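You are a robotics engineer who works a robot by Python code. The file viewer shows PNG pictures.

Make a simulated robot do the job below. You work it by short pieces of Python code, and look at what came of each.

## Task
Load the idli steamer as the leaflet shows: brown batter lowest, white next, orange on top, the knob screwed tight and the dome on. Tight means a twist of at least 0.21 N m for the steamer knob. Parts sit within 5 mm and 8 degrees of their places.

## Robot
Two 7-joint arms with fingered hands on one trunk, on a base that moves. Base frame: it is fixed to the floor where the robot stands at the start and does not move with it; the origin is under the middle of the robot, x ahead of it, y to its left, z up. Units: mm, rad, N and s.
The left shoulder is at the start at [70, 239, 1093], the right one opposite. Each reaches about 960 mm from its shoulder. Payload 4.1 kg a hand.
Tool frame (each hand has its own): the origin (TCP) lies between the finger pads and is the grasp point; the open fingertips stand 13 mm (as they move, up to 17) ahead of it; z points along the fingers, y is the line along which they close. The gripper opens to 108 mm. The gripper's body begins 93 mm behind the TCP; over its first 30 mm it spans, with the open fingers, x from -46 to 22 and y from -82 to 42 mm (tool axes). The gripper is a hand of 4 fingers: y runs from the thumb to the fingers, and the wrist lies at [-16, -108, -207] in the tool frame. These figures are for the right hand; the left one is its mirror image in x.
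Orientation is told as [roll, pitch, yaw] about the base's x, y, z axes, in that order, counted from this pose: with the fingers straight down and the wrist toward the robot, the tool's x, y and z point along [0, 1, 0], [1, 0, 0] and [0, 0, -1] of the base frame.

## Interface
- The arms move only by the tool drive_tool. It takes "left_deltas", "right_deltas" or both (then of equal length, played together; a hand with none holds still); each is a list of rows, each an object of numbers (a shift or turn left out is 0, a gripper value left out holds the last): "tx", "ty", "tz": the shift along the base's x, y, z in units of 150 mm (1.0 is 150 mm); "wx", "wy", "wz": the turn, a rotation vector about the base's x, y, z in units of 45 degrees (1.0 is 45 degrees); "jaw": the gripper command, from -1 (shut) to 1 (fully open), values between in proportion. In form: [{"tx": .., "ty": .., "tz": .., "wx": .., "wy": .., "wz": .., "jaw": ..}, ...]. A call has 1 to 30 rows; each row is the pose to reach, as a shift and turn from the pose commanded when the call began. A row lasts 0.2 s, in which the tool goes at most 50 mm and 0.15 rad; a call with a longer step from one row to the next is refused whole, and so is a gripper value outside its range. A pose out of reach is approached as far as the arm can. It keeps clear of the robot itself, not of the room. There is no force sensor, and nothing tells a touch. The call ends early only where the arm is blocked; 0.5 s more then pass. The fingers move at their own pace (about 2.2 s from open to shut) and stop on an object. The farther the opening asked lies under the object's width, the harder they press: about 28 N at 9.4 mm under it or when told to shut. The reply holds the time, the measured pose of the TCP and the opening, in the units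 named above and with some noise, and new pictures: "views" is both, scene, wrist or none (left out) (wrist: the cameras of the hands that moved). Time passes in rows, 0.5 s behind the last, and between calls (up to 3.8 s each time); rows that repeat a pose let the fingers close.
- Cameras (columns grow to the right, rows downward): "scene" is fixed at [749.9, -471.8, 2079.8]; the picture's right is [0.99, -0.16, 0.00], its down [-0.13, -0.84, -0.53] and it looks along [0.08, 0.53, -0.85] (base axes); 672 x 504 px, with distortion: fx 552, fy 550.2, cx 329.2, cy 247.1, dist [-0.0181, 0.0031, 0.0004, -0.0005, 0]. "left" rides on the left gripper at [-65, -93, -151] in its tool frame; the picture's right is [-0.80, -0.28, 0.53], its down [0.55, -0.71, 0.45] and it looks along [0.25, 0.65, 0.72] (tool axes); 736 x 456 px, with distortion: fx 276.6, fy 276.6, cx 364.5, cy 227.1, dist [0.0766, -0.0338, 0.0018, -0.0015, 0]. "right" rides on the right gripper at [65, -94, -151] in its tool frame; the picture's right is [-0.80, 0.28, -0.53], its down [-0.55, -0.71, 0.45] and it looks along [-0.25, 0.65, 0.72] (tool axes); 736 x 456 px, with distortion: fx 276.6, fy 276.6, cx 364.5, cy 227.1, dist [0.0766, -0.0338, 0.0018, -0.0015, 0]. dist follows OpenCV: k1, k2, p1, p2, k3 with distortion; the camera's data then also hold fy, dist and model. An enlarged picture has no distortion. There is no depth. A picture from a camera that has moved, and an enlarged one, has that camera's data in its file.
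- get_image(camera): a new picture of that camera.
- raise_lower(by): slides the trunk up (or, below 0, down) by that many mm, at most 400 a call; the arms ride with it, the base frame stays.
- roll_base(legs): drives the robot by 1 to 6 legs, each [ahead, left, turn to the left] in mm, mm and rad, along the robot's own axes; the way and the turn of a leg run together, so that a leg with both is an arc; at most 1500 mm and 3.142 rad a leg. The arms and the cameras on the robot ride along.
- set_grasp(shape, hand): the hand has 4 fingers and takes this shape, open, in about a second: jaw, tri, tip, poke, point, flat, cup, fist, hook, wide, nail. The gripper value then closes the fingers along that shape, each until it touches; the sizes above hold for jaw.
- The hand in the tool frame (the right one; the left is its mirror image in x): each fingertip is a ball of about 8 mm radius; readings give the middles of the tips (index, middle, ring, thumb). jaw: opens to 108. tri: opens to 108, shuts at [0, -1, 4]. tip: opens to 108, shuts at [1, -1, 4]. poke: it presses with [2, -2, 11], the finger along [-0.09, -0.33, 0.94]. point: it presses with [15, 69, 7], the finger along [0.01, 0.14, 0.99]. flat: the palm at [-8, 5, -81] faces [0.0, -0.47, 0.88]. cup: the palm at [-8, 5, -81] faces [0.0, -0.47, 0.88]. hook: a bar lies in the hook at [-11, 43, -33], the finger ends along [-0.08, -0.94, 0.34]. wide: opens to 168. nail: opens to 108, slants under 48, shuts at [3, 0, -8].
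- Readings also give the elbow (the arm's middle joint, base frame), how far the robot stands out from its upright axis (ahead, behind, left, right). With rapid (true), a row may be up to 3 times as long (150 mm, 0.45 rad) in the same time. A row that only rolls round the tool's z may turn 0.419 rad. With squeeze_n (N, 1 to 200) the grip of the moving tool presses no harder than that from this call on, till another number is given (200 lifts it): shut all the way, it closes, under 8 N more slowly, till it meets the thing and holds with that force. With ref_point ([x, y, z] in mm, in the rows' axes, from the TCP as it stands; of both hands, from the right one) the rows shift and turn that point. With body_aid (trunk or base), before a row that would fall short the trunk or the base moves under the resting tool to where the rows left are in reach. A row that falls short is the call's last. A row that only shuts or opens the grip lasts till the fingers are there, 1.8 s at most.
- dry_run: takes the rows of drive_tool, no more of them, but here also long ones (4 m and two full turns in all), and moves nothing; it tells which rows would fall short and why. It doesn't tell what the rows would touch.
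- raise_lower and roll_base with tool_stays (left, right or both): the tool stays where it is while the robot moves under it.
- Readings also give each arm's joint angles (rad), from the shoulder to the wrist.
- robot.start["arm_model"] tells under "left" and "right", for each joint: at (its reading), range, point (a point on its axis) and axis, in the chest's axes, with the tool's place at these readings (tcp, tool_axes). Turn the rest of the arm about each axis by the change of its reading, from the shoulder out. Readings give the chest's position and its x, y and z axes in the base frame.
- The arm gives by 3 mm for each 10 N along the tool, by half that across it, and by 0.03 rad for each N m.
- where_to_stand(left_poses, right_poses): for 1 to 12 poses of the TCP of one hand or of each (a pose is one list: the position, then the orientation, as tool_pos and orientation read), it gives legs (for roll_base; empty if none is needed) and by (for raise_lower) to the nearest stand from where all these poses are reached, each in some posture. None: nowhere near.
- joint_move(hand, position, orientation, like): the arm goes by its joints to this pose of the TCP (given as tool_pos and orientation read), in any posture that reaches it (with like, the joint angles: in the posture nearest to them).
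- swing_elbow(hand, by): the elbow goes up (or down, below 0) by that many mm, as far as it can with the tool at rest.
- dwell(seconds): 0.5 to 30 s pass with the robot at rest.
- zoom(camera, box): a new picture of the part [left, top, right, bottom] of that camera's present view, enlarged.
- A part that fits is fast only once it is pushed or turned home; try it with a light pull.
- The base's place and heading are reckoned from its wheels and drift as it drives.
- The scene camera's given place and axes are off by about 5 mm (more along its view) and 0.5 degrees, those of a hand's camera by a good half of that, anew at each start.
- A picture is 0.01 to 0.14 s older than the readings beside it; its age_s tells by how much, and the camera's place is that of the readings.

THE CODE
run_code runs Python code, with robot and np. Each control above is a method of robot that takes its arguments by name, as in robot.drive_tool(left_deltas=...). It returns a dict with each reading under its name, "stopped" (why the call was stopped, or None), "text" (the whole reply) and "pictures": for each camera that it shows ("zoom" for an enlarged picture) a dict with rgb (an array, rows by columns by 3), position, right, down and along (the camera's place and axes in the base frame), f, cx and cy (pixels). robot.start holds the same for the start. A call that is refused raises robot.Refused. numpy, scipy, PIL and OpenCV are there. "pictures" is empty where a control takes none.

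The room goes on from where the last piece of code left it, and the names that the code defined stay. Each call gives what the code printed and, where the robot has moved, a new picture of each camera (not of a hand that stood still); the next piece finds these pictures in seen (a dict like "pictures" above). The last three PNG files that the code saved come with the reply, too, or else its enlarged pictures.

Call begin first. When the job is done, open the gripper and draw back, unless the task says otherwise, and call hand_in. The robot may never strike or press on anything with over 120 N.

Request:
begin()

```text
The code runs in /workdir/runs/start0.
clock: 0.0
left_tool_pos: [463.6, 489.8, 1023.1]
left_orientation: [-0.002, 0.002, 0.0]
left_finger_gap: 107.7
left_shape: jaw
left_fingertips: [[-9.0, 61.0, 3.4], [9.8, 62.6, 4.8], [27.7, 61.5, 0.1], [7.4, -60.9, 2.1]]
left_joint angles: [-0.003, 1.368, 0.562, 2.311, 1.384, -1.607, 0.62]
left_elbow: [95.4, 616.0, 1031.1]
right_tool_pos: [559.0, 54.3, 1038.4]
right_orientation: [-0.002, 0.0, 0.001]
right_finger_gap: 107.8
right_shape: jaw
right_fingertips: [[8.9, 61.0, 4.0], [-9.9, 62.3, 4.1], [-27.7, 62.2, 0.4], [-6.7, -61.0, 1.9]]
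right_joint angles: [1.81, 0.637, -1.196, 1.733, -1.878, 1.611, -1.681]
right_elbow: [450.2, -299.0, 1241.2]
trunk travel left (down, up): [-600.0, 340.0]
robot x, y, heading: [-1.4, -1.4, 0.002]
stands out: [641.0, 289.0, 697.0, 352.0]
chest position: [4.4, 2.0, 1093.6]
chest axes: [[1.0, 0.0, -0.0033], [0.0, 1.0, -0.002], [0.0033, 0.002, 1.0]]
at 0 s; pictures: scene, right, left
```

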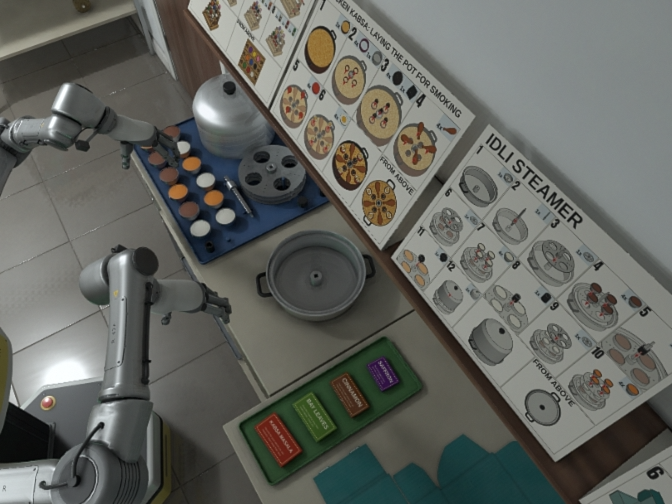

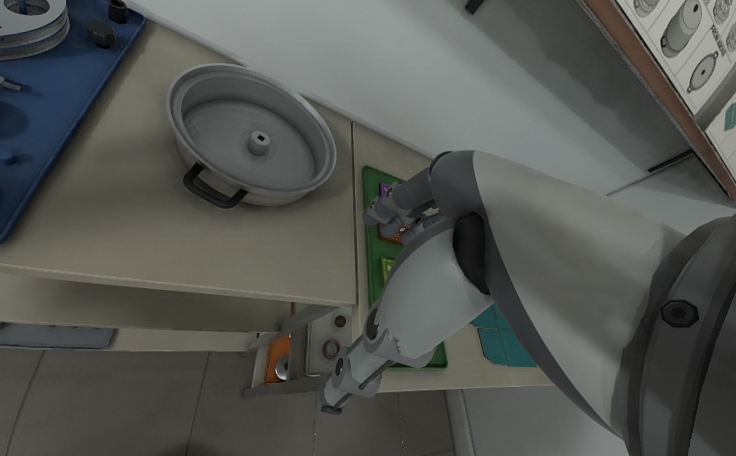

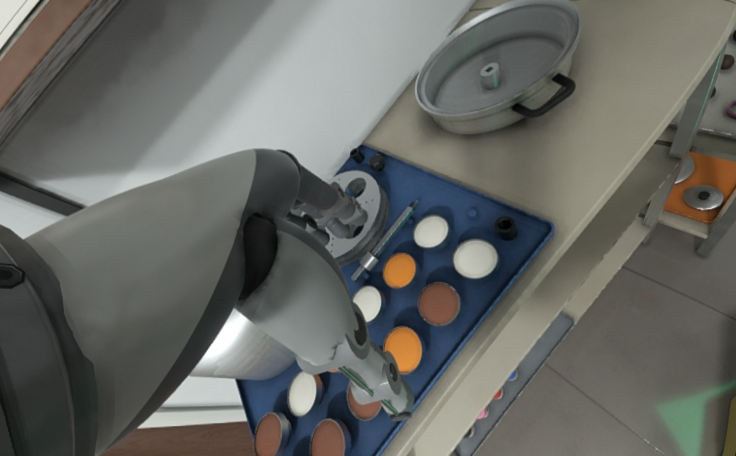

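```python
from PIL import Image
import cv2
print(robot.start.keys())
def sv(p,name):
    Image.fromarray(p['rgb'] if isinstance(p,dict) else p).save(name)
r=robot.zoom(camera='scene',box=[385,115,672,470])
p=r['pictures']['zoom'];print({k:(v if k!='rgb' else v.shape) for k,v in p.items()})
sv(p,'z1.png')
r=robot.zoom(camera='scene',box=[390,140,560,310]);sv(r['pictures']['zoom'],'z2.png')
r=robot.zoom(camera='scene',box=[500,220,672,400]);sv(r['pictures']['zoom'],'z3.png')
print(r['text'])
```

```text
dict_keys(['stopped', 'text', 'clock', 'left_tool_pos', 'left_orientation', 'left_finger_gap', 'left_shape', 'left_fingertips', 'left_joint angles', 'left_elbow', 'right_tool_pos', 'right_orientation', 'right_finger_gap', 'right_shape', 'right_fingertips', 'right_joint angles', 'right_elbow', 'trunk travel left (down, up)', 'robot x, y, heading', 'stands out', 'chest position', 'chest axes', 'pictures', 'arm_model'])
{'position': array([ 749.9, -471.8, 2079.8]), 'right': array([ 0.9876, -0.1572,  0.    ]), 'down': array([-0.133 , -0.8354, -0.5333]), 'along': array([ 0.0839,  0.5267, -0.8459]), 'f': 776.7, 'cx': 179.2, 'cy': 188.1, 'age_s': 0.038, 'rgb': (506, 672, 3)}
2.78 times; it has an f, cx and cy of its own
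at 0 s; pictures: z1.png, z2.png, z3.png
```

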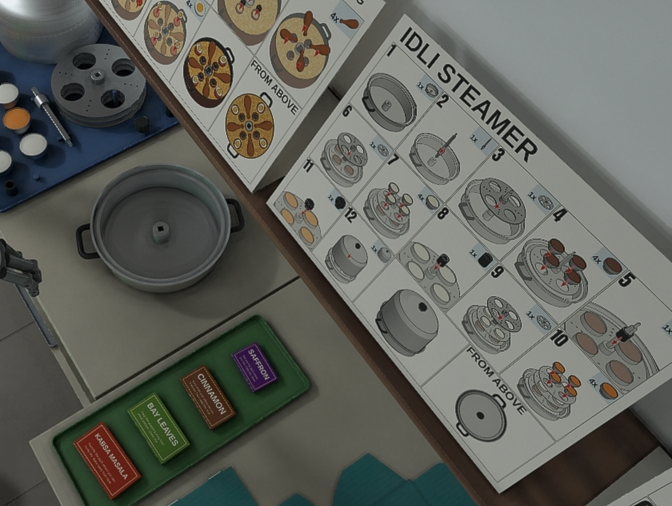

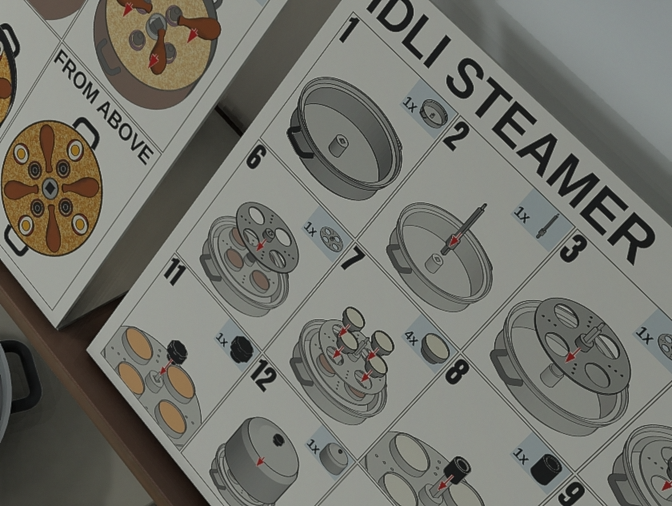

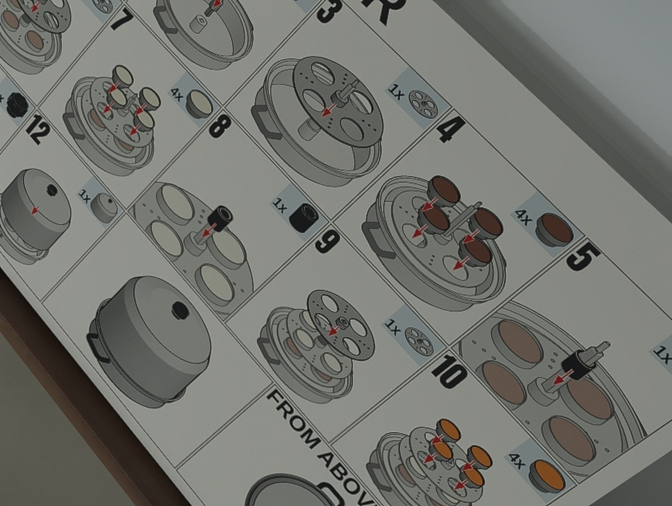

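```python
def zoom(cam,box,name=None):
    r=robot.zoom(camera=cam,box=box);p=r['pictures']['zoom']
    if name: sv(p,name)
    return p
def rot(p,ang,scale=1.5):
    im=Image.fromarray(p['rgb']); im=im.resize((int(im.width*scale),int(im.height*scale)),Image.LANCZOS)
    return np.array(im.rotate(ang,Image.BICUBIC,expand=True))
a=zoom('scene',[450,150,562,262]);sv(rot(a,40),'z1.png')
a=zoom('scene',[520,220,632,332]);sv(rot(a,40),'z2.png')
a=zoom('scene',[560,300,672,412]);sv(rot(a,40),'z3.png')
```

```text
at 0 s; pictures: z1.png, z2.png, z3.png
```

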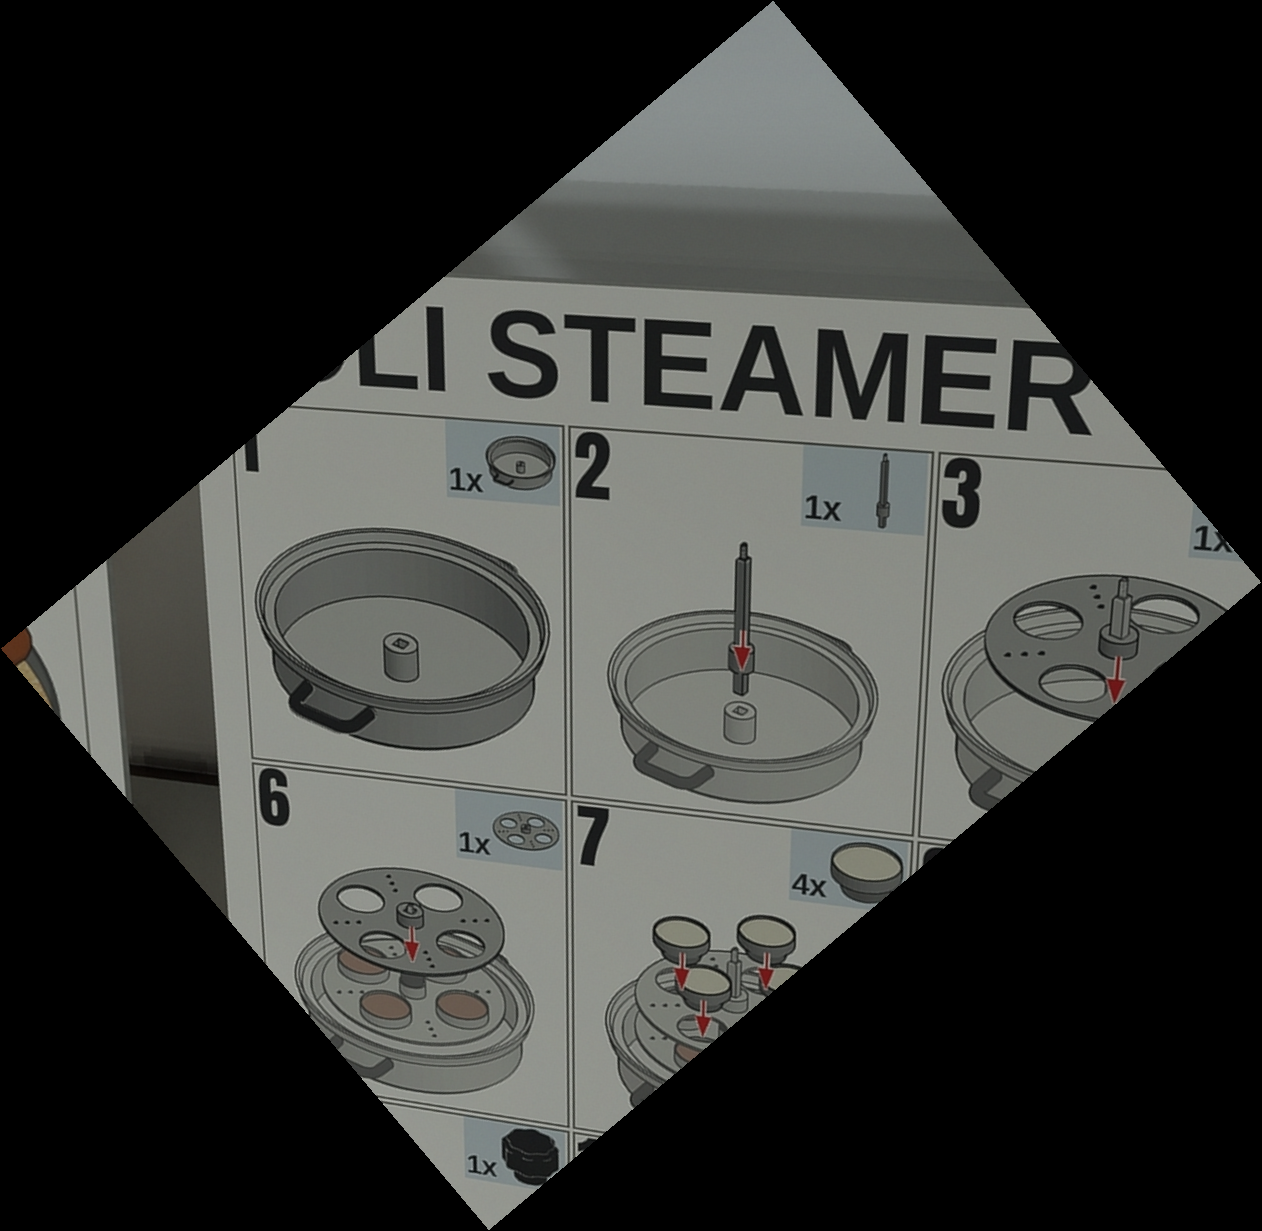

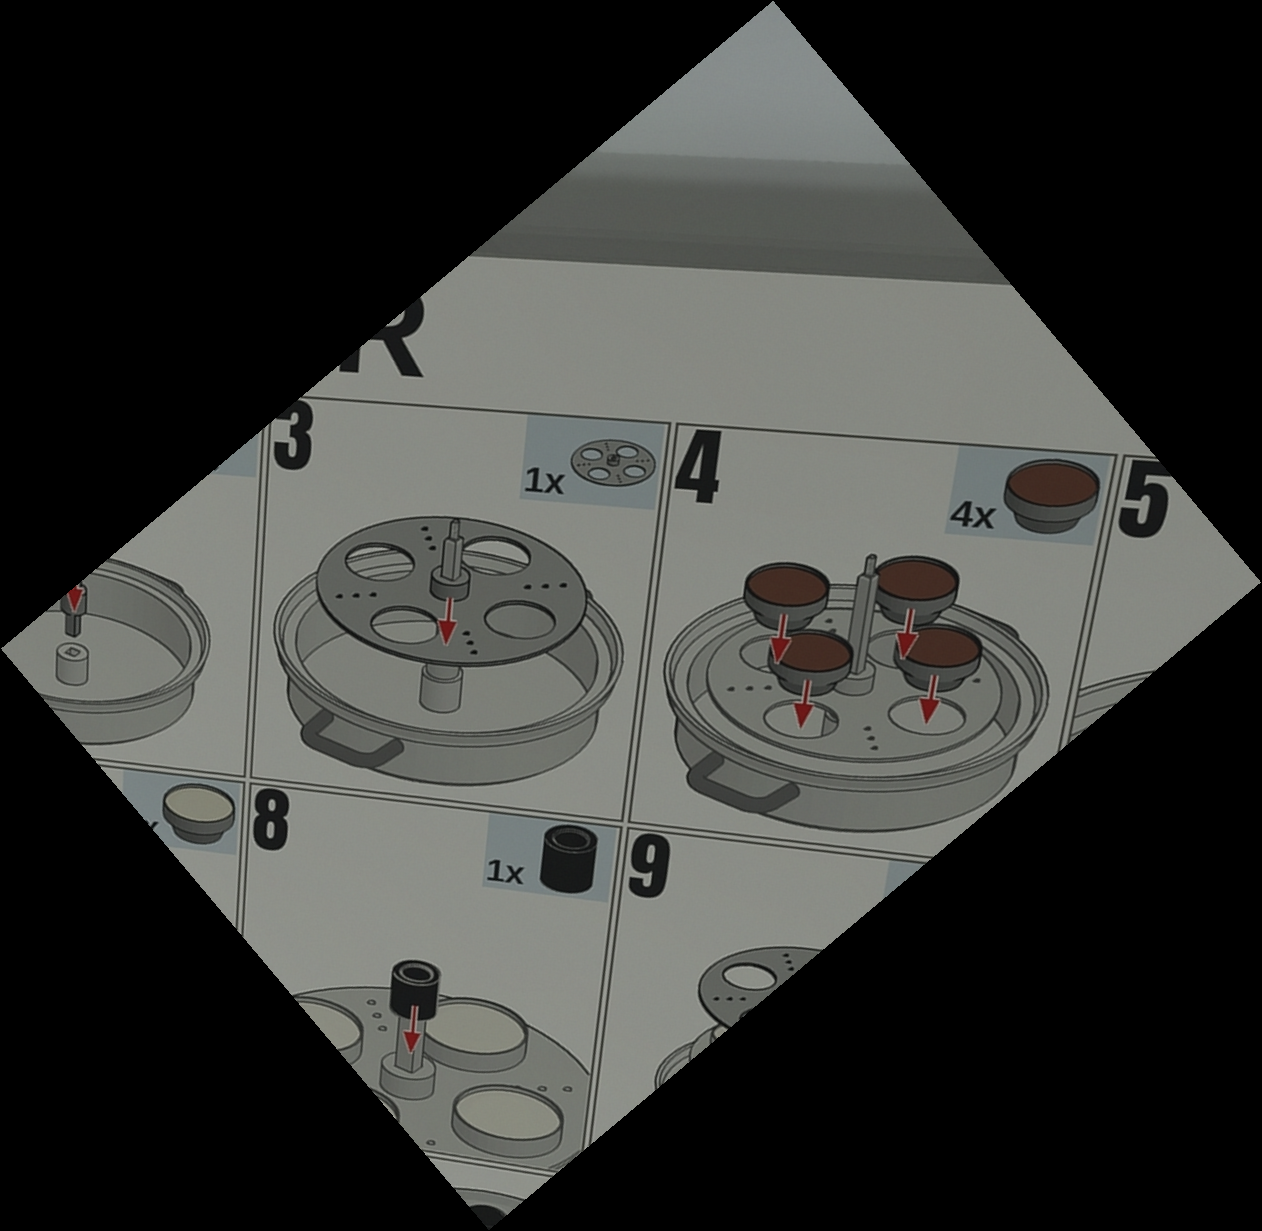

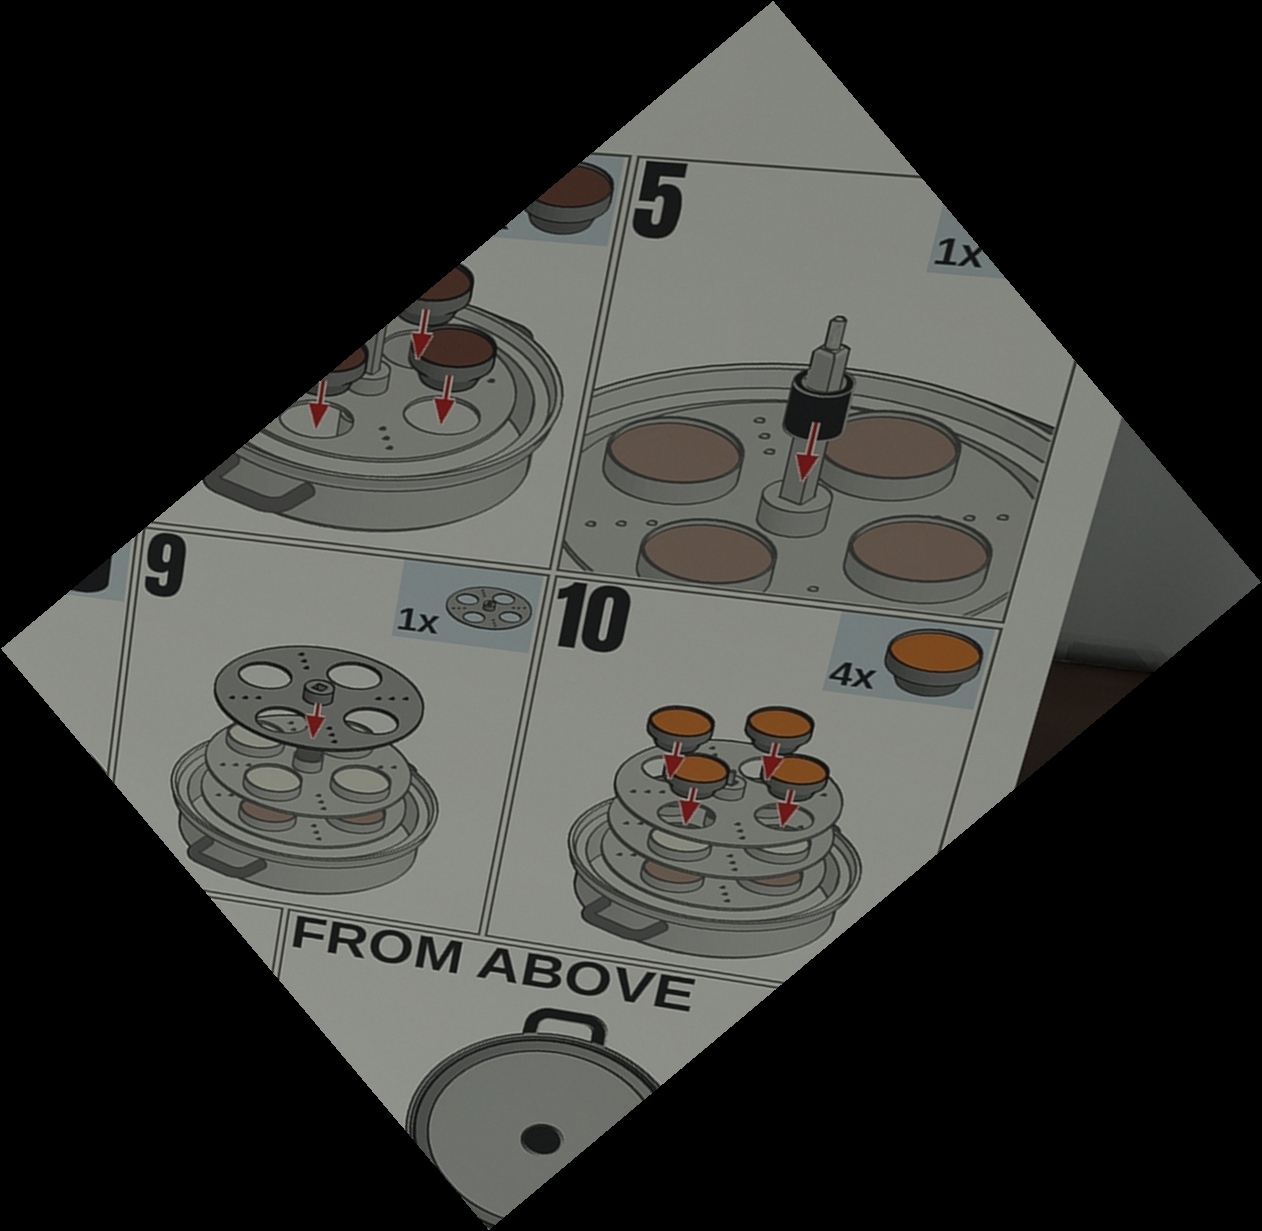

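```python
a=zoom('scene',[390,200,502,312]);sv(rot(a,40),'z1.png')
a=zoom('scene',[460,270,580,385]);sv(rot(a,40),'z2.png')
a=zoom('scene',[130,65,340,275]);sv(rot(a,0,2),'z3.png')
```

```text
at 0 s; pictures: z1.png, z2.png, z3.png
```

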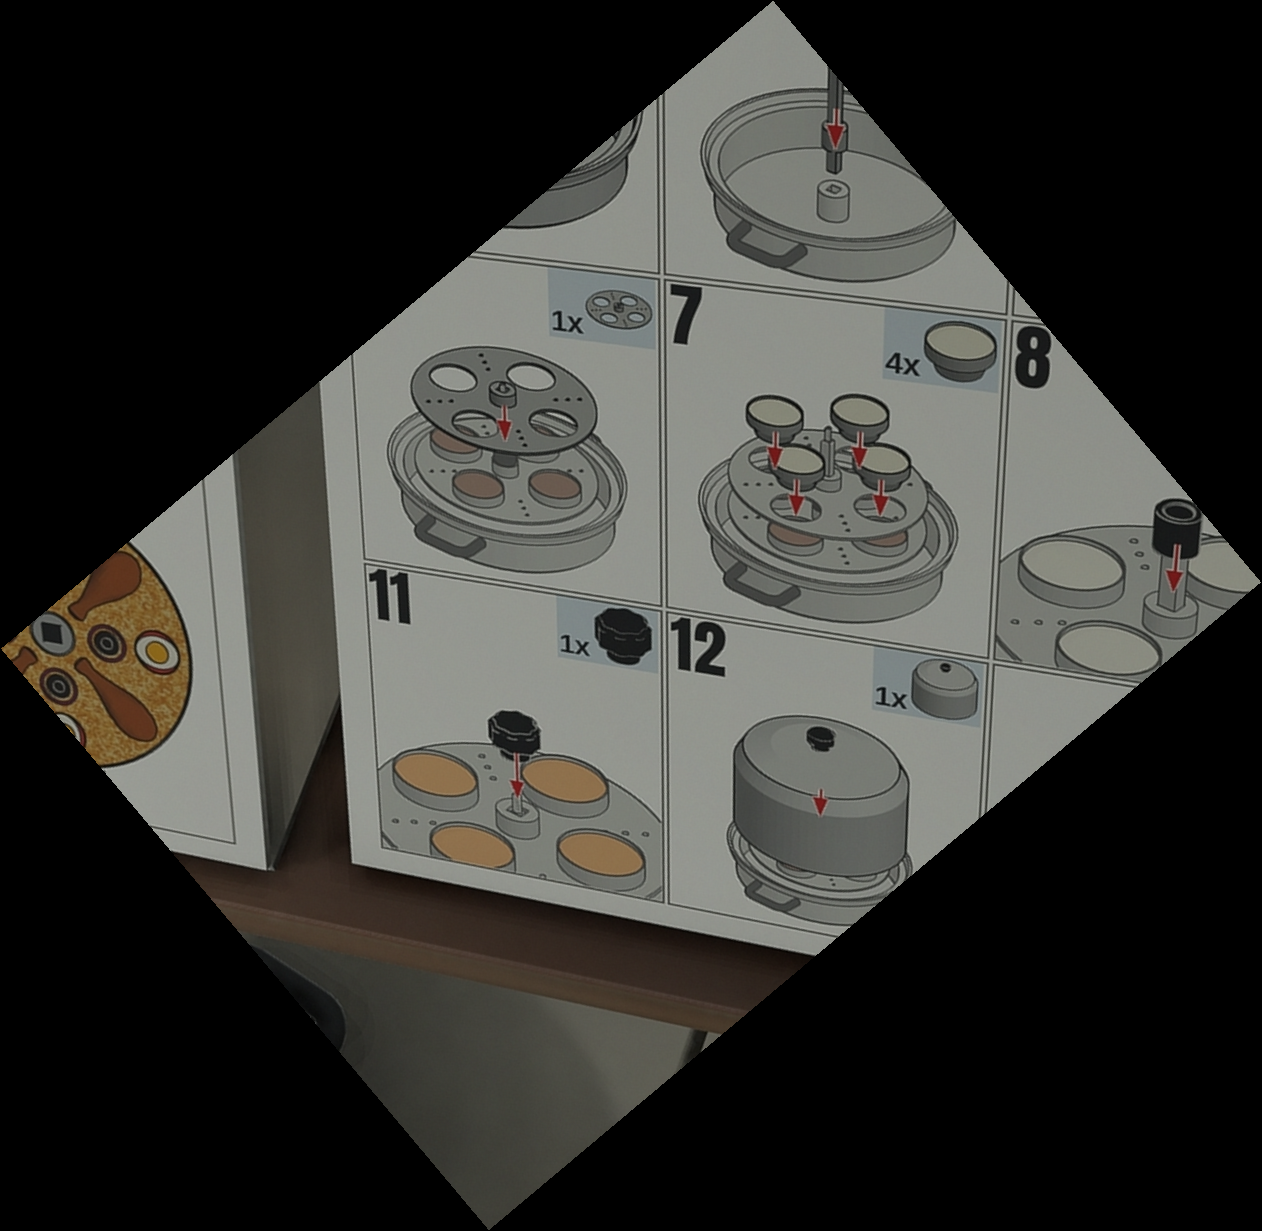

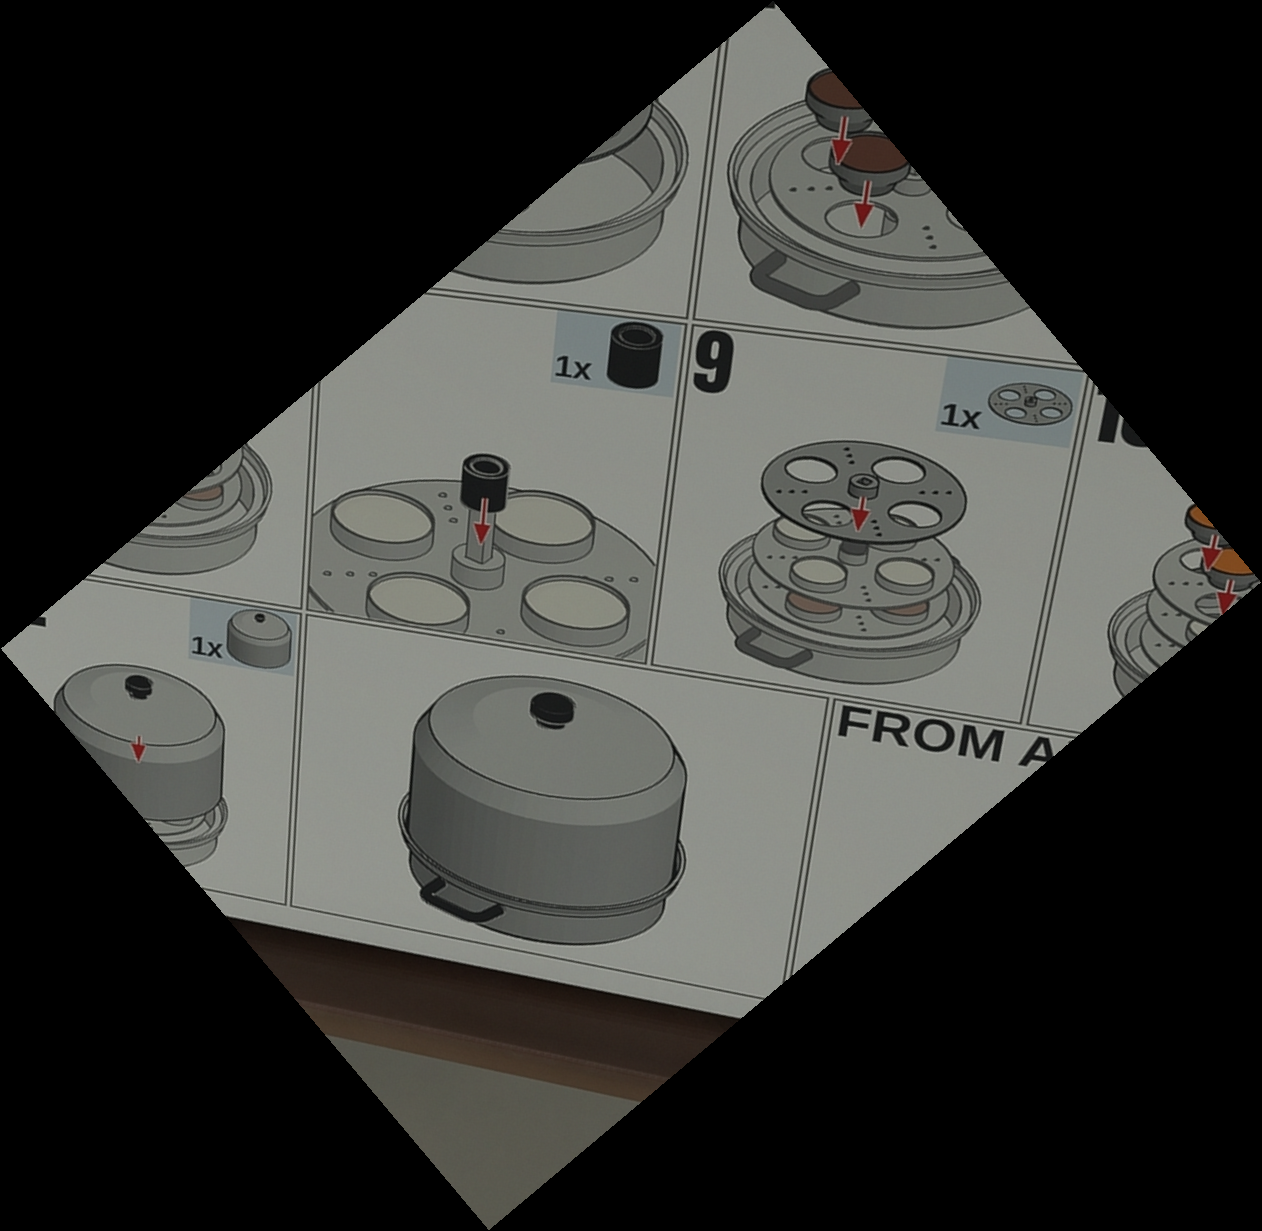

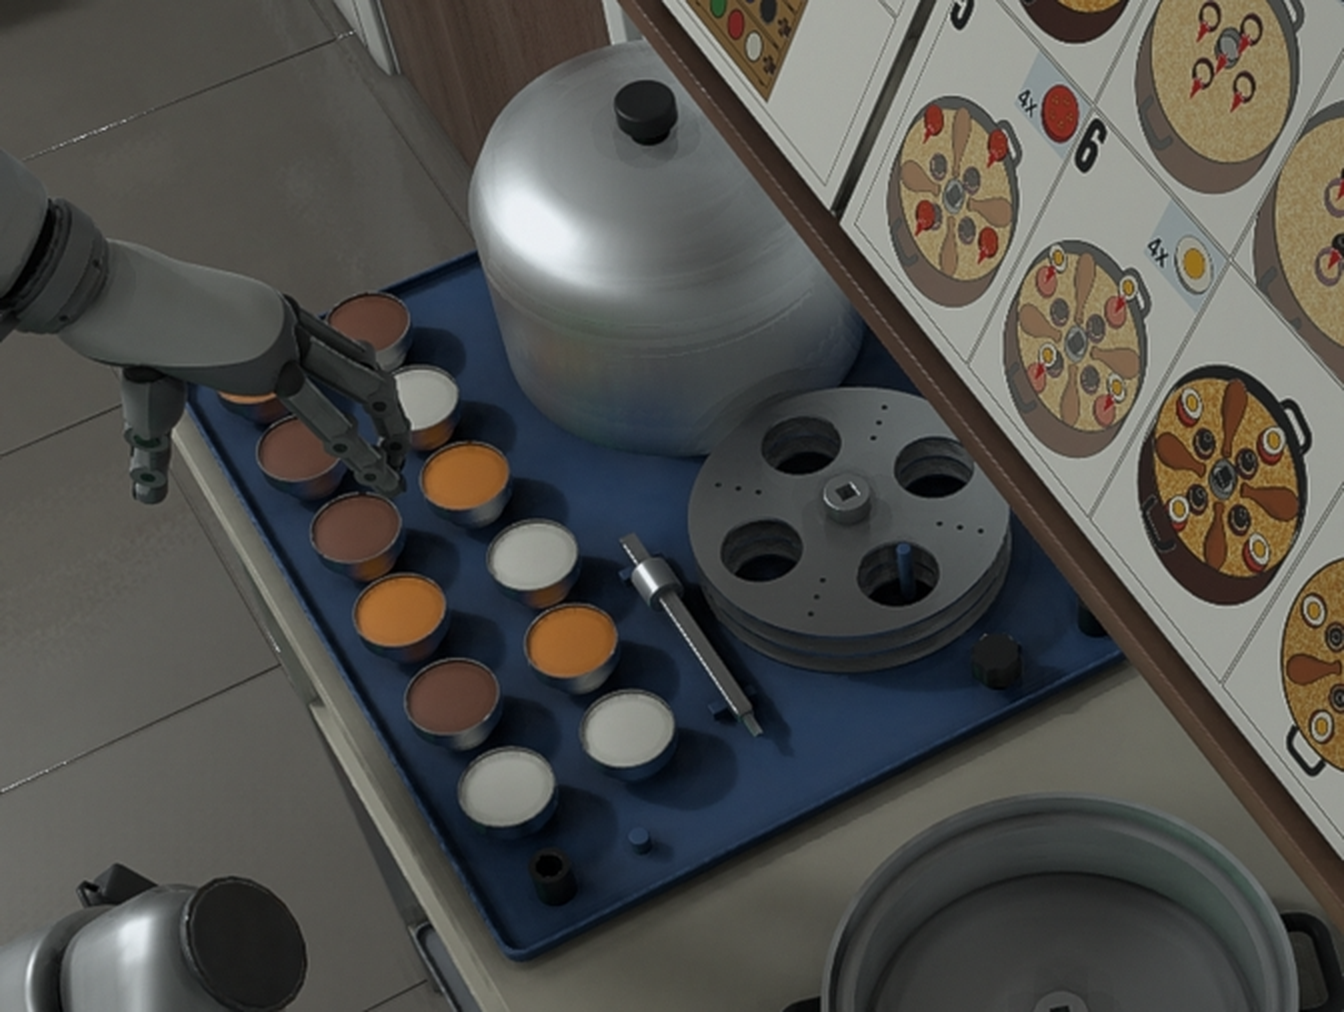

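```python
print({k:{kk:vv for kk,vv in v.items() if kk!='rgb'} for k,v in robot.start['pictures'].items()})
print(robot.start['arm_model'])
a=zoom('scene',[200,150,312,262]);sv(rot(a,0,1.5),'z1.png')
a=zoom('scene',[255,220,380,330]);sv(rot(a,0,1.5),'z2.png')
a=zoom('right',[160,50,350,215]);sv(rot(a,0,1.5),'z3.png')
```

```text
{'scene': {'position': array([ 749.9, -471.8, 2079.8]), 'right': array([ 0.9876, -0.1572,  0.    ]), 'down': array([-0.133 , -0.8354, -0.5333]), 'along': array([ 0.0839,  0.5267, -0.8459]), 'f': 552.0, 'cx': 329.2, 'cy': 247.1, 'fy': 550.2, 'dist': array([-0.0181,  0.0031,  0.0004, -0.0005,  0.    ]), 'model': 'radial', 'age_s': 0.038}, 'right': {'position': array([ 464.9,  119.2, 1190.1]), 'right': array([ 0.2836, -0.7974,  0.5327]), 'down': array([-0.706 , -0.5496, -0.4467]), 'along': array([ 0.649 , -0.2494, -0.7188]), 'f': 276.6, 'cx': 364.5, 'cy': 227.1, 'fy': 276.6, 'dist': array([ 0.0766, -0.0338,  0.0018, -0.0015,  0.    ]), 'model': 'radial', 'age_s': 0.026}, 'left': {'position': array([ 371.1,  426.1, 1174.4]), 'right': array([-0.2827, -0.7979, -0.5323]), 'down': array([-0.7072,  0.5484, -0.4464]), 'along': array([ 0.6481,  0.2502, -0.7193]), 'f': 276.6, 'cx': 364.5, 'cy': 227.1, 'fy': 276.6, 'dist': array([ 0.0766, -0.0338,  0.0018, -0.0015,  0.    ]), 'model': 'radial', 'age_s': 0.027}}
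{'left': {'at': [-0.00262, 1.36747, 0.56112, 2.31047, 1.38457, -1.6071, 0.61889], 'range': [[-1.15192, 2.96706], [-0.40143, 2.56563], [-2.56563, 2.56563], [0.03491, 2.51327], [-2.86234, 2.86234], [-2.00713, 2.00713], [-3.00197, 3.00197]], 'point': [[66.4, 163.4, 0.9], [66.3, 237.0, 1.0], [66.2, 349.6, -22.0], [92.8, 615.6, -59.1], [176.8, 579.3, 2.3], [347.3, 501.8, 142.2], [380.6, 501.9, 98.5]], 'axis': [[0.001, -0.9547, -0.2975], [1.0, 0.0008, 0.0008], [0.0006, -0.9798, 0.1999], [0.533, -0.1689, -0.8291], [-0.6255, 0.5813, -0.5204], [-0.4614, -0.8135, -0.3541], [-0.6061, -0.0025, 0.7954]], 'slides': [False, False, False, False, False, False, False], 'tcp': [456.6, 486.2, -64.2], 'tool_axes': [[0.0, 1.0, 0.0031], [1.0, 0.0, 0.0054], [0.0054, 0.0031, -1.0]]}, 'right': {'at': [1.80956, 0.63757, -1.19538, 1.73241, -1.87867, 1.61076, -1.68005], 'range': [[-1.15192, 2.96706], [-0.40143, 2.56563], [-2.56563, 2.56563], [0.03491, 2.51327], [-2.86234, 2.86234], [-2.00713, 2.00713], [-3.00197, 3.00197]], 'point': [[66.4, -167.9, 0.2], [87.4, -233.6, 25.8], [192.6, -262.4, 61.8], [444.7, -299.3, 150.7], [480.9, -197.3, 171.9], [443.3, 32.8, 155.2], [476.7, 32.9, 111.5]], 'axis': [[-0.001, -0.9559, 0.2936], [0.2395, -0.2853, -0.928], [0.9158, -0.2511, 0.3135], [-0.3411, -0.0738, 0.9371], [0.0621, 0.993, 0.1008], [-0.7906, 0.1106, -0.6023], [0.6062, 0.0025, -0.7953]], 'slides': [False, False, False, False, False, False, False], 'tcp': [552.7, 49.6, -51.1], 'tool_axes': [[-0.0002, 1.0, 0.003], [1.0, 0.0002, 0.0056], [0.0055, 0.003, -1.0]]}}
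at 0 s; pictures: z1.png, z2.png, z3.png
```

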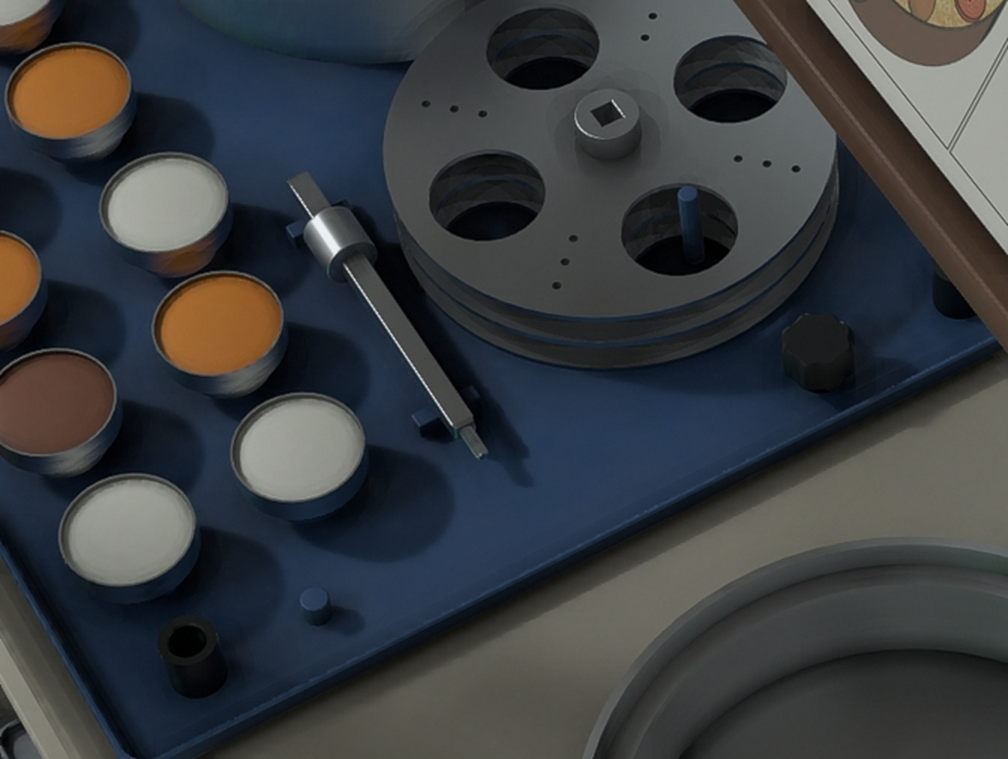

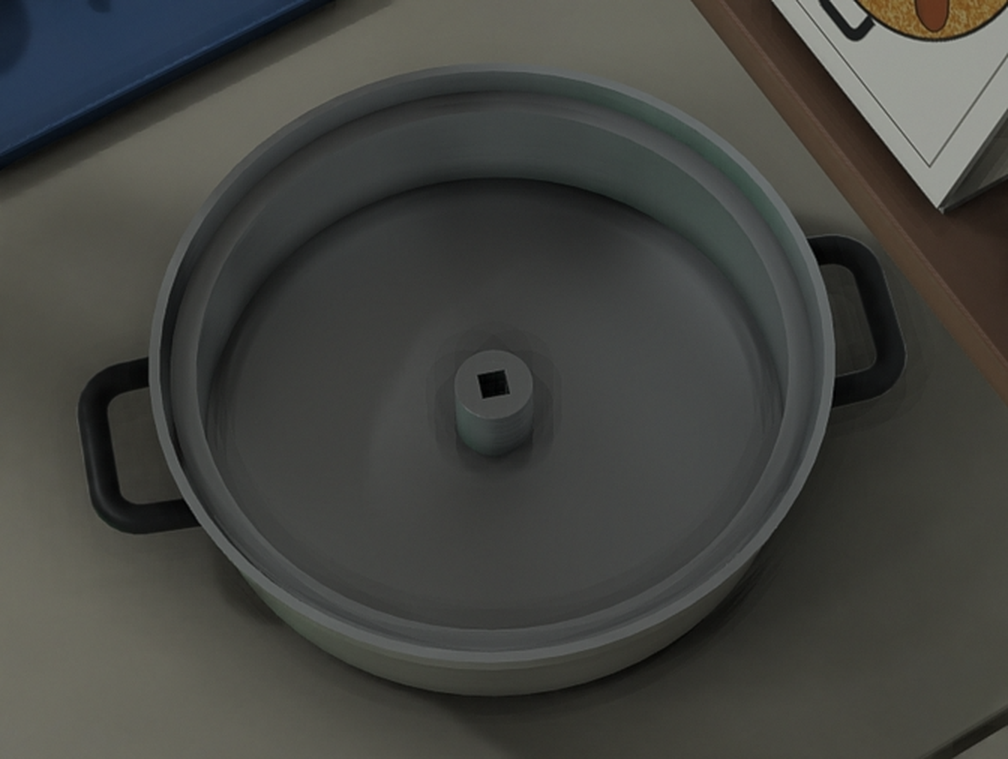

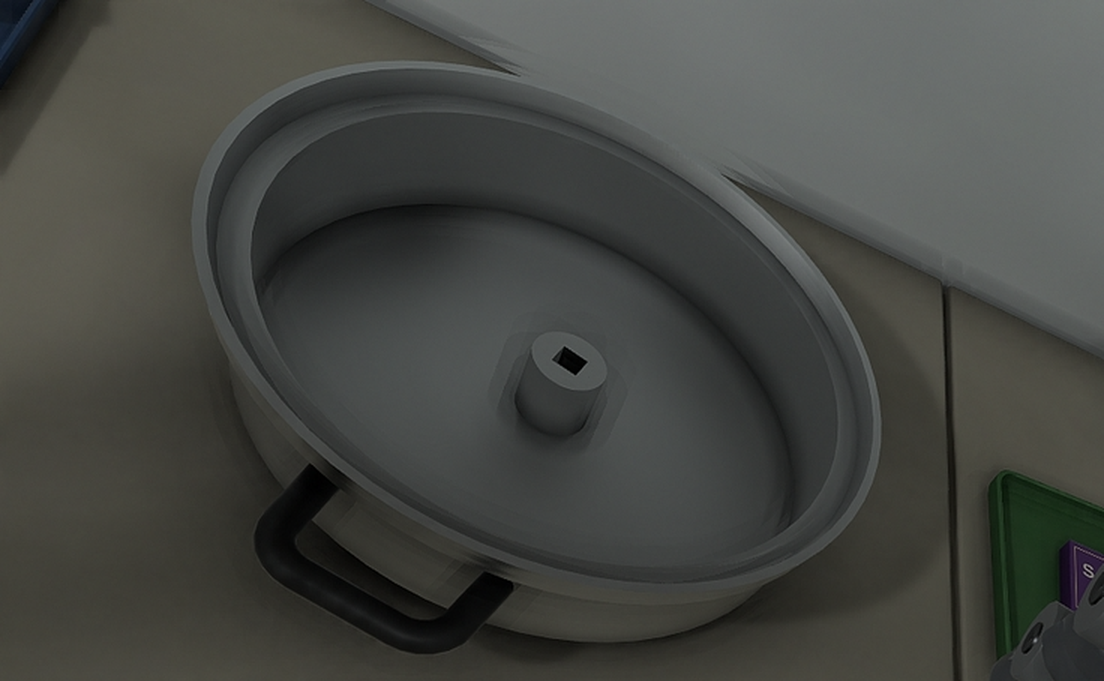

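```python
from scipy.spatial.transform import Rotation as Rot
from scipy.optimize import least_squares
np.set_printoptions(precision=2,suppress=True,linewidth=160)
def camR(p):
    M=np.array([p['right'],p['down'],p['along']],float).T
    u,s,vt=np.linalg.svd(M); return u@vt
def Kd(p):
    K=np.array([[p['f'],0,p['cx']],[0,p.get('fy',p['f']),p['cy']],[0,0,1.]])
    d=np.array(p.get('dist',np.zeros(5)),float)
    return K,d
def ray(p,u,v):
    K,d=Kd(p)
    xy=cv2.undistortPointsIter(np.array([[[u,v]]],float),K,d,None,None,(cv2.TERM_CRITERIA_COUNT|cv2.TERM_CRITERIA_EPS,50,1e-9))[0,0]
    r=camR(p)@np.array([xy[0],xy[1],1.]); return np.array(p['position'],float),r/np.linalg.norm(r)
def proj(p,X):
    X=np.atleast_2d(np.array(X,float)); K,d=Kd(p)
    Xc=(X-p['position'])@camR(p)
    x=Xc[:,0]/Xc[:,2];y=Xc[:,1]/Xc[:,2];r2=x*x+y*y
    g=1+d[0]*r2+d[1]*r2*r2+d[4]*r2**3
    xd=x*g+2*d[2]*x*y+d[3]*(r2+2*x*x); yd=y*g+d[2]*(r2+2*y*y)+2*d[3]*x*y
    return np.c_[K[0,0]*xd+K[0,2],K[1,1]*yd+K[1,2]]
def onz(p,u,v,z):
    o,d=ray(p,u,v); return o+d*(z-o[2])/d[2]
def tri(obs):
    A=np.zeros((3,3));b=np.zeros(3);rs=[]
    for p,u,v in obs:
        o,d=ray(p,u,v);M=np.eye(3)-np.outer(d,d);A+=M;b+=M@o;rs.append((o,M))
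    X=np.linalg.solve(A,b)
    return X,np.array([np.linalg.norm(M@(X-o)) for o,M in rs])
S0=robot.start['pictures']
sc,rc,lc=S0['scene'],S0['right'],S0['left']
print('socket',tri([(sc,316,275),(rc,259.5,137.5),(lc,490,70)]))
print('tray corner front',tri([(sc,203.5,263),(lc,554,227)]))
print('white cup',tri([(sc,200.5,228),(lc,475.5,258.5)]))
print('white cup2',tri([(sc,225.5,216),(lc,431,231)]))
print('spacer',tri([(sc,209.5,244),(lc,507,224)]))
print('knob',tri([(sc,302,200),(lc,377,160),(rc,100,29)]))
print('table corner',tri([(sc,267,397),(rc,356,303)]))
print('table corner back',tri([(sc,413,310),(rc,352,122)]))
print('leaflet corner bottom', tri([(sc,555,461),(rc,690,113)]))
```

```text
socket (array([825.48, 225.81, 825.85]), array([3.28, 1.67, 2.57]))
tray corner front (array([533.09, 327.68, 799.05]), array([1.56, 1.56]))
white cup (array([534.17, 424.9 , 826.17]), array([1.06, 1.06]))
white cup2 (array([604.57, 454.08, 826.74]), array([1.13, 1.13]))
spacer (array([555.45, 369.67, 823.52]), array([1.76, 1.76]))
knob (array([822.57, 473.61, 822.52]), array([5.3 , 3.63, 2.71]))
table corner (array([670.12, -57.63, 791.02]), array([4.05, 4.05]))
table corner back (array([1060.1 ,  108.14,  806.4 ]), array([7.78, 7.78]))
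leaflet corner bottom (array([1106.33, -361.  , 1224.15]), array([1.05, 1.05]))
at 0 s; pictures: none, as the robot has not moved
```

```python
th=np.radians(23); U=np.array([np.cos(th),np.sin(th),0]);V=np.array([-np.sin(th),np.cos(th),0])
def uv(X): X=np.array(X);return np.array([X@U,X@V,X[2]])
for nm,(u,v),z in [('shelf a',(186,10),1205),('shelf b',(330,200),1205),('shelf c',(545,480),1205),('table fc',(267,397),790),('table bc',(413,310),790),('table front left',(131,157),790),('tray fc',(203.5,263),798),('tray fl',(133,148),798),
   ('dome knob',(230.5,86),980),('plate hub',(272,167),845),('rod a',(228,176.5),810),('rod b',(248.5,217.5),810),('sp2',(312,191),810)]:
    X=onz(sc,u,v,z);print(nm,X,uv(X))
a=zoom('right',[480,0,736,228]);sv(rot(a,0,1.5),'z1.png')
a=zoom('left',[300,130,560,380]);sv(rot(a,0,1.5),'z2.png')
a=zoom('right',[0,0,160,120]);sv(rot(a,0,1.5),'z3.png')
```

```text
shelf a [ 585.21  850.15 1205.  ] [ 870.87  553.91 1205.  ]
shelf b [ 855.6  181.9 1205. ] [ 858.65 -166.87 1205.  ]
shelf c [1088.89 -382.71 1205.  ] [ 852.79 -777.75 1205.  ]
table fc [666.92 -59.94 790.  ] [ 590.49 -315.76  790.  ]
table bc [1060.93  107.37  790.  ] [1018.55 -315.71  790.  ]
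table front left [325.19 753.61 790.  ] [593.8  566.64 790.  ]
tray fc [534.13 329.38 798.  ] [620.37  94.5  798.  ]
tray fl [332.72 782.71 798.  ] [612.1  590.48 798.  ]
dome knob [663.74 804.48 980.  ] [925.31 481.19 980.  ]
plate hub [751.28 596.59 845.  ] [924.67 255.61 845.  ]
rod a [618.86 610.84 810.  ] [808.33 320.48 810.  ]
rod b [666.94 452.17 810.  ] [790.6  155.63 810.  ]
sp2 [856.83 517.69 810.  ] [991.   141.75 810.  ]
at 0 s; pictures: z1.png, z2.png, z3.png
```

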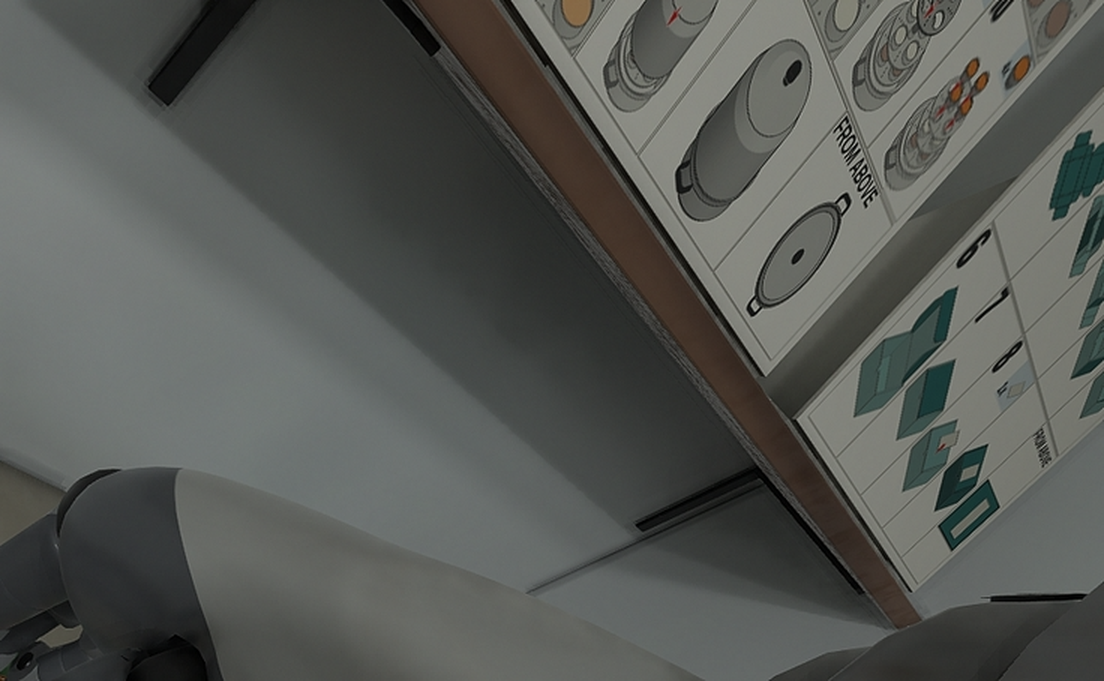

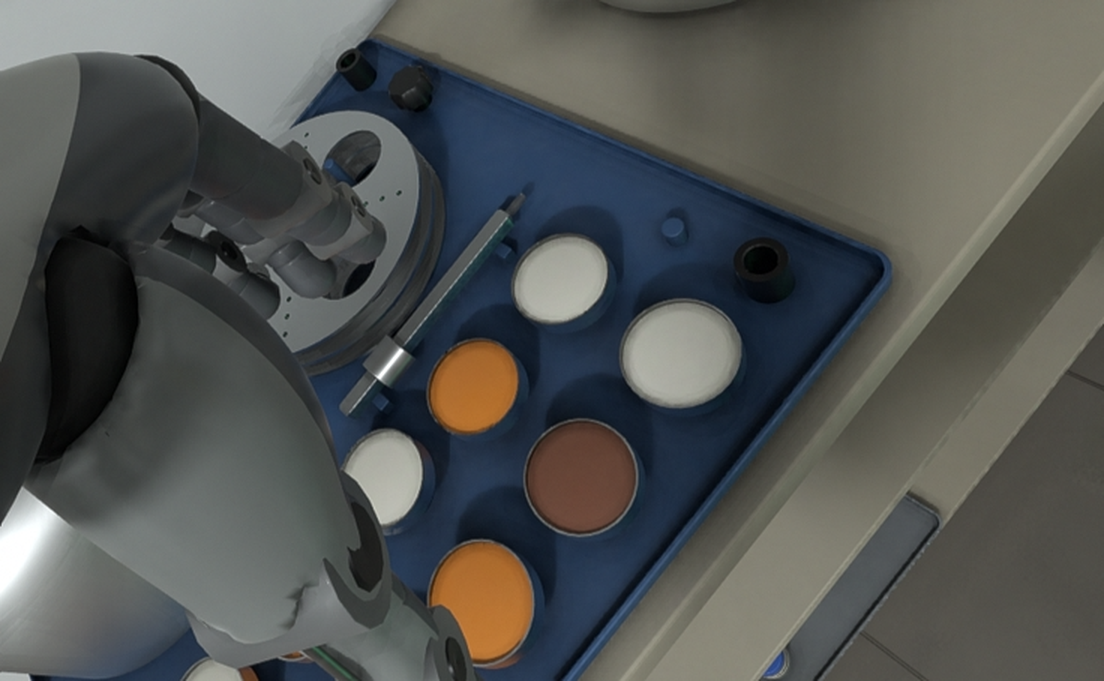

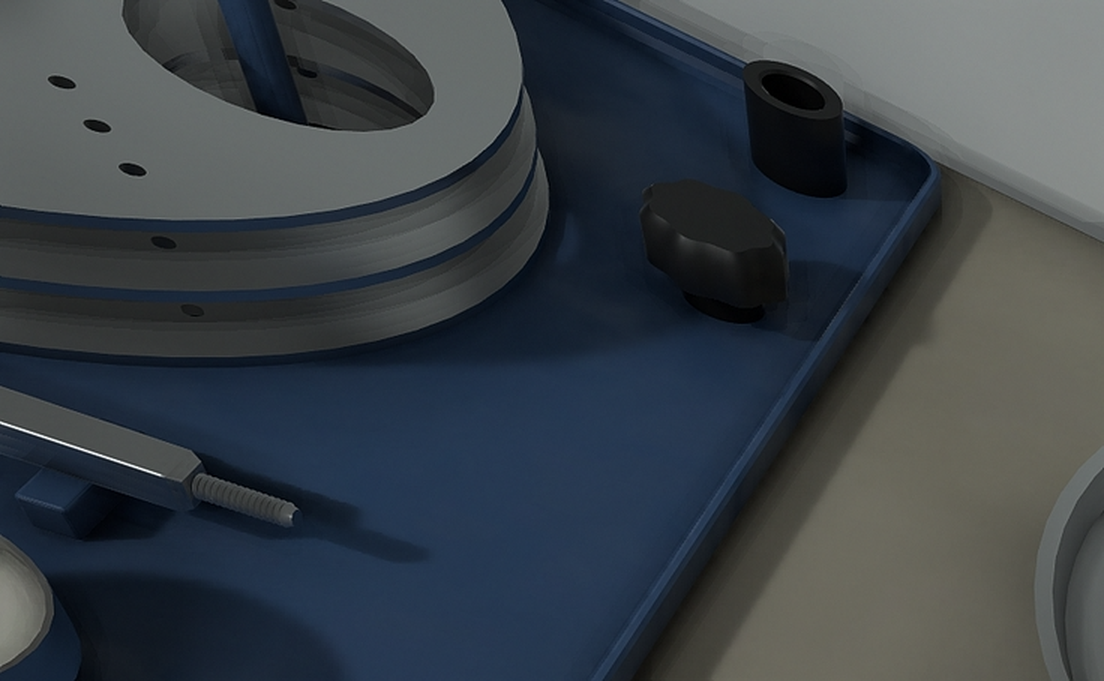

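```python
for nm,(u,v),z in [('base front',(170,440),250),('base left',(100,382),250),('table2 corner',(223,426),790),('under',(222,325),600)]:
    X=onz(sc,u,v,z);print(nm,X,uv(X))
R0=np.array([[0,1,0],[1,0,0],[0,0,-1.]]).T
def rpy2R(o): return Rot.from_euler('xyz',o).as_matrix()@R0
def R2rpy(R): return Rot.from_matrix(R@R0.T).as_euler('xyz')
AM=robot.start['arm_model']
def fk(hand,q,chest=None,full=False):
    m=AM[hand]; R=np.eye(3); t=np.zeros(3); pts=[]
    for i in range(7):
        a=np.array(m['axis'][i],float);a/=np.linalg.norm(a);p=np.array(m['point'][i],float)
        pts.append(R@p+t)
        Ri=Rot.from_rotvec(a*(q[i]-m['at'][i])).as_matrix()
        t=R@(p-Ri@p)+t; R=R@Ri
    P=R@np.array(m['tcp'])+t; T=R@np.array(m['tool_axes']).T
    pts=np.array(pts)
    if chest is not None:
        c,A=chest; P=A@P+c; T=A@T; pts=pts@A.T+c
    return (P,T,pts) if full else (P,T)
def chest_of(r): return np.array(r['chest position']),np.array(r['chest axes']).T
st=robot.start
for h in ['left','right']:
    P,T,pts=fk(h,st[h+'_joint angles'],chest_of(st),True);print(P,R2rpy(T),st[h+'_tool_pos']);print(pts)
    print('in tool',(pts-P)@T)
a=zoom('scene',[0,220,280,504]);sv(rot(a,0,1.5),'z1.png')
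a=zoom('scene',[0,60,220,225]);sv(rot(a,0,1.5),'z2.png')
```

```text
base front [309.94  21.2  250.  ] [ 293.59 -101.59  250.  ]
base left [ 75.35 252.41 250.  ] [167.99 202.91 250.  ]
table2 corner [ 560.44 -111.5   790.  ] [ 472.32 -321.62  790.  ]
under [546.15 233.02 600.  ] [593.79   1.1  600.  ]
[ 460.77  488.11 1027.32] [ 0. -0.  0.] [463.6, 489.8, 1023.1]
[[  70.8   165.4  1093.95]
 [  70.7   239.   1093.91]
 [  70.5   351.57 1070.74]
 [  96.92  617.52 1033.18]
 [ 181.08  581.28 1094.39]
 [ 351.92  503.92 1233.95]
 [ 385.12  503.99 1190.17]]
in tool [[-322.22 -390.09  -68.34]
 [-248.62 -390.12  -68.18]
 [-136.09 -390.28  -44.84]
 [ 129.78 -363.7    -6.78]
 [  93.55 -279.39  -67.79]
 [  16.24 -108.19 -206.94]
 [  16.2   -75.12 -163.06]]
[ 556.44   51.6  1040.32] [-0. -0.  0.] [559.0, 54.3, 1038.4]
[[  70.8  -165.9  1093.92]
 [  91.88 -231.55 1119.59]
 [ 197.21 -260.2  1155.33]
 [ 449.61 -296.74 1243.52]
 [ 485.78 -194.64 1264.31]
 [ 447.86   35.37 1247.1 ]
 [ 481.09   35.36 1203.27]]
in tool [[-216.62 -485.97  -54.27]
 [-282.32 -464.97  -79.86]
 [-311.2  -359.63 -115.42]
 [-348.27 -107.14 -203.17]
 [-246.25  -70.74 -223.96]
 [ -16.16 -108.25 -206.96]
 [ -16.2   -75.09 -163.07]]
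at 0 s; pictures: z1.png, z2.png
```

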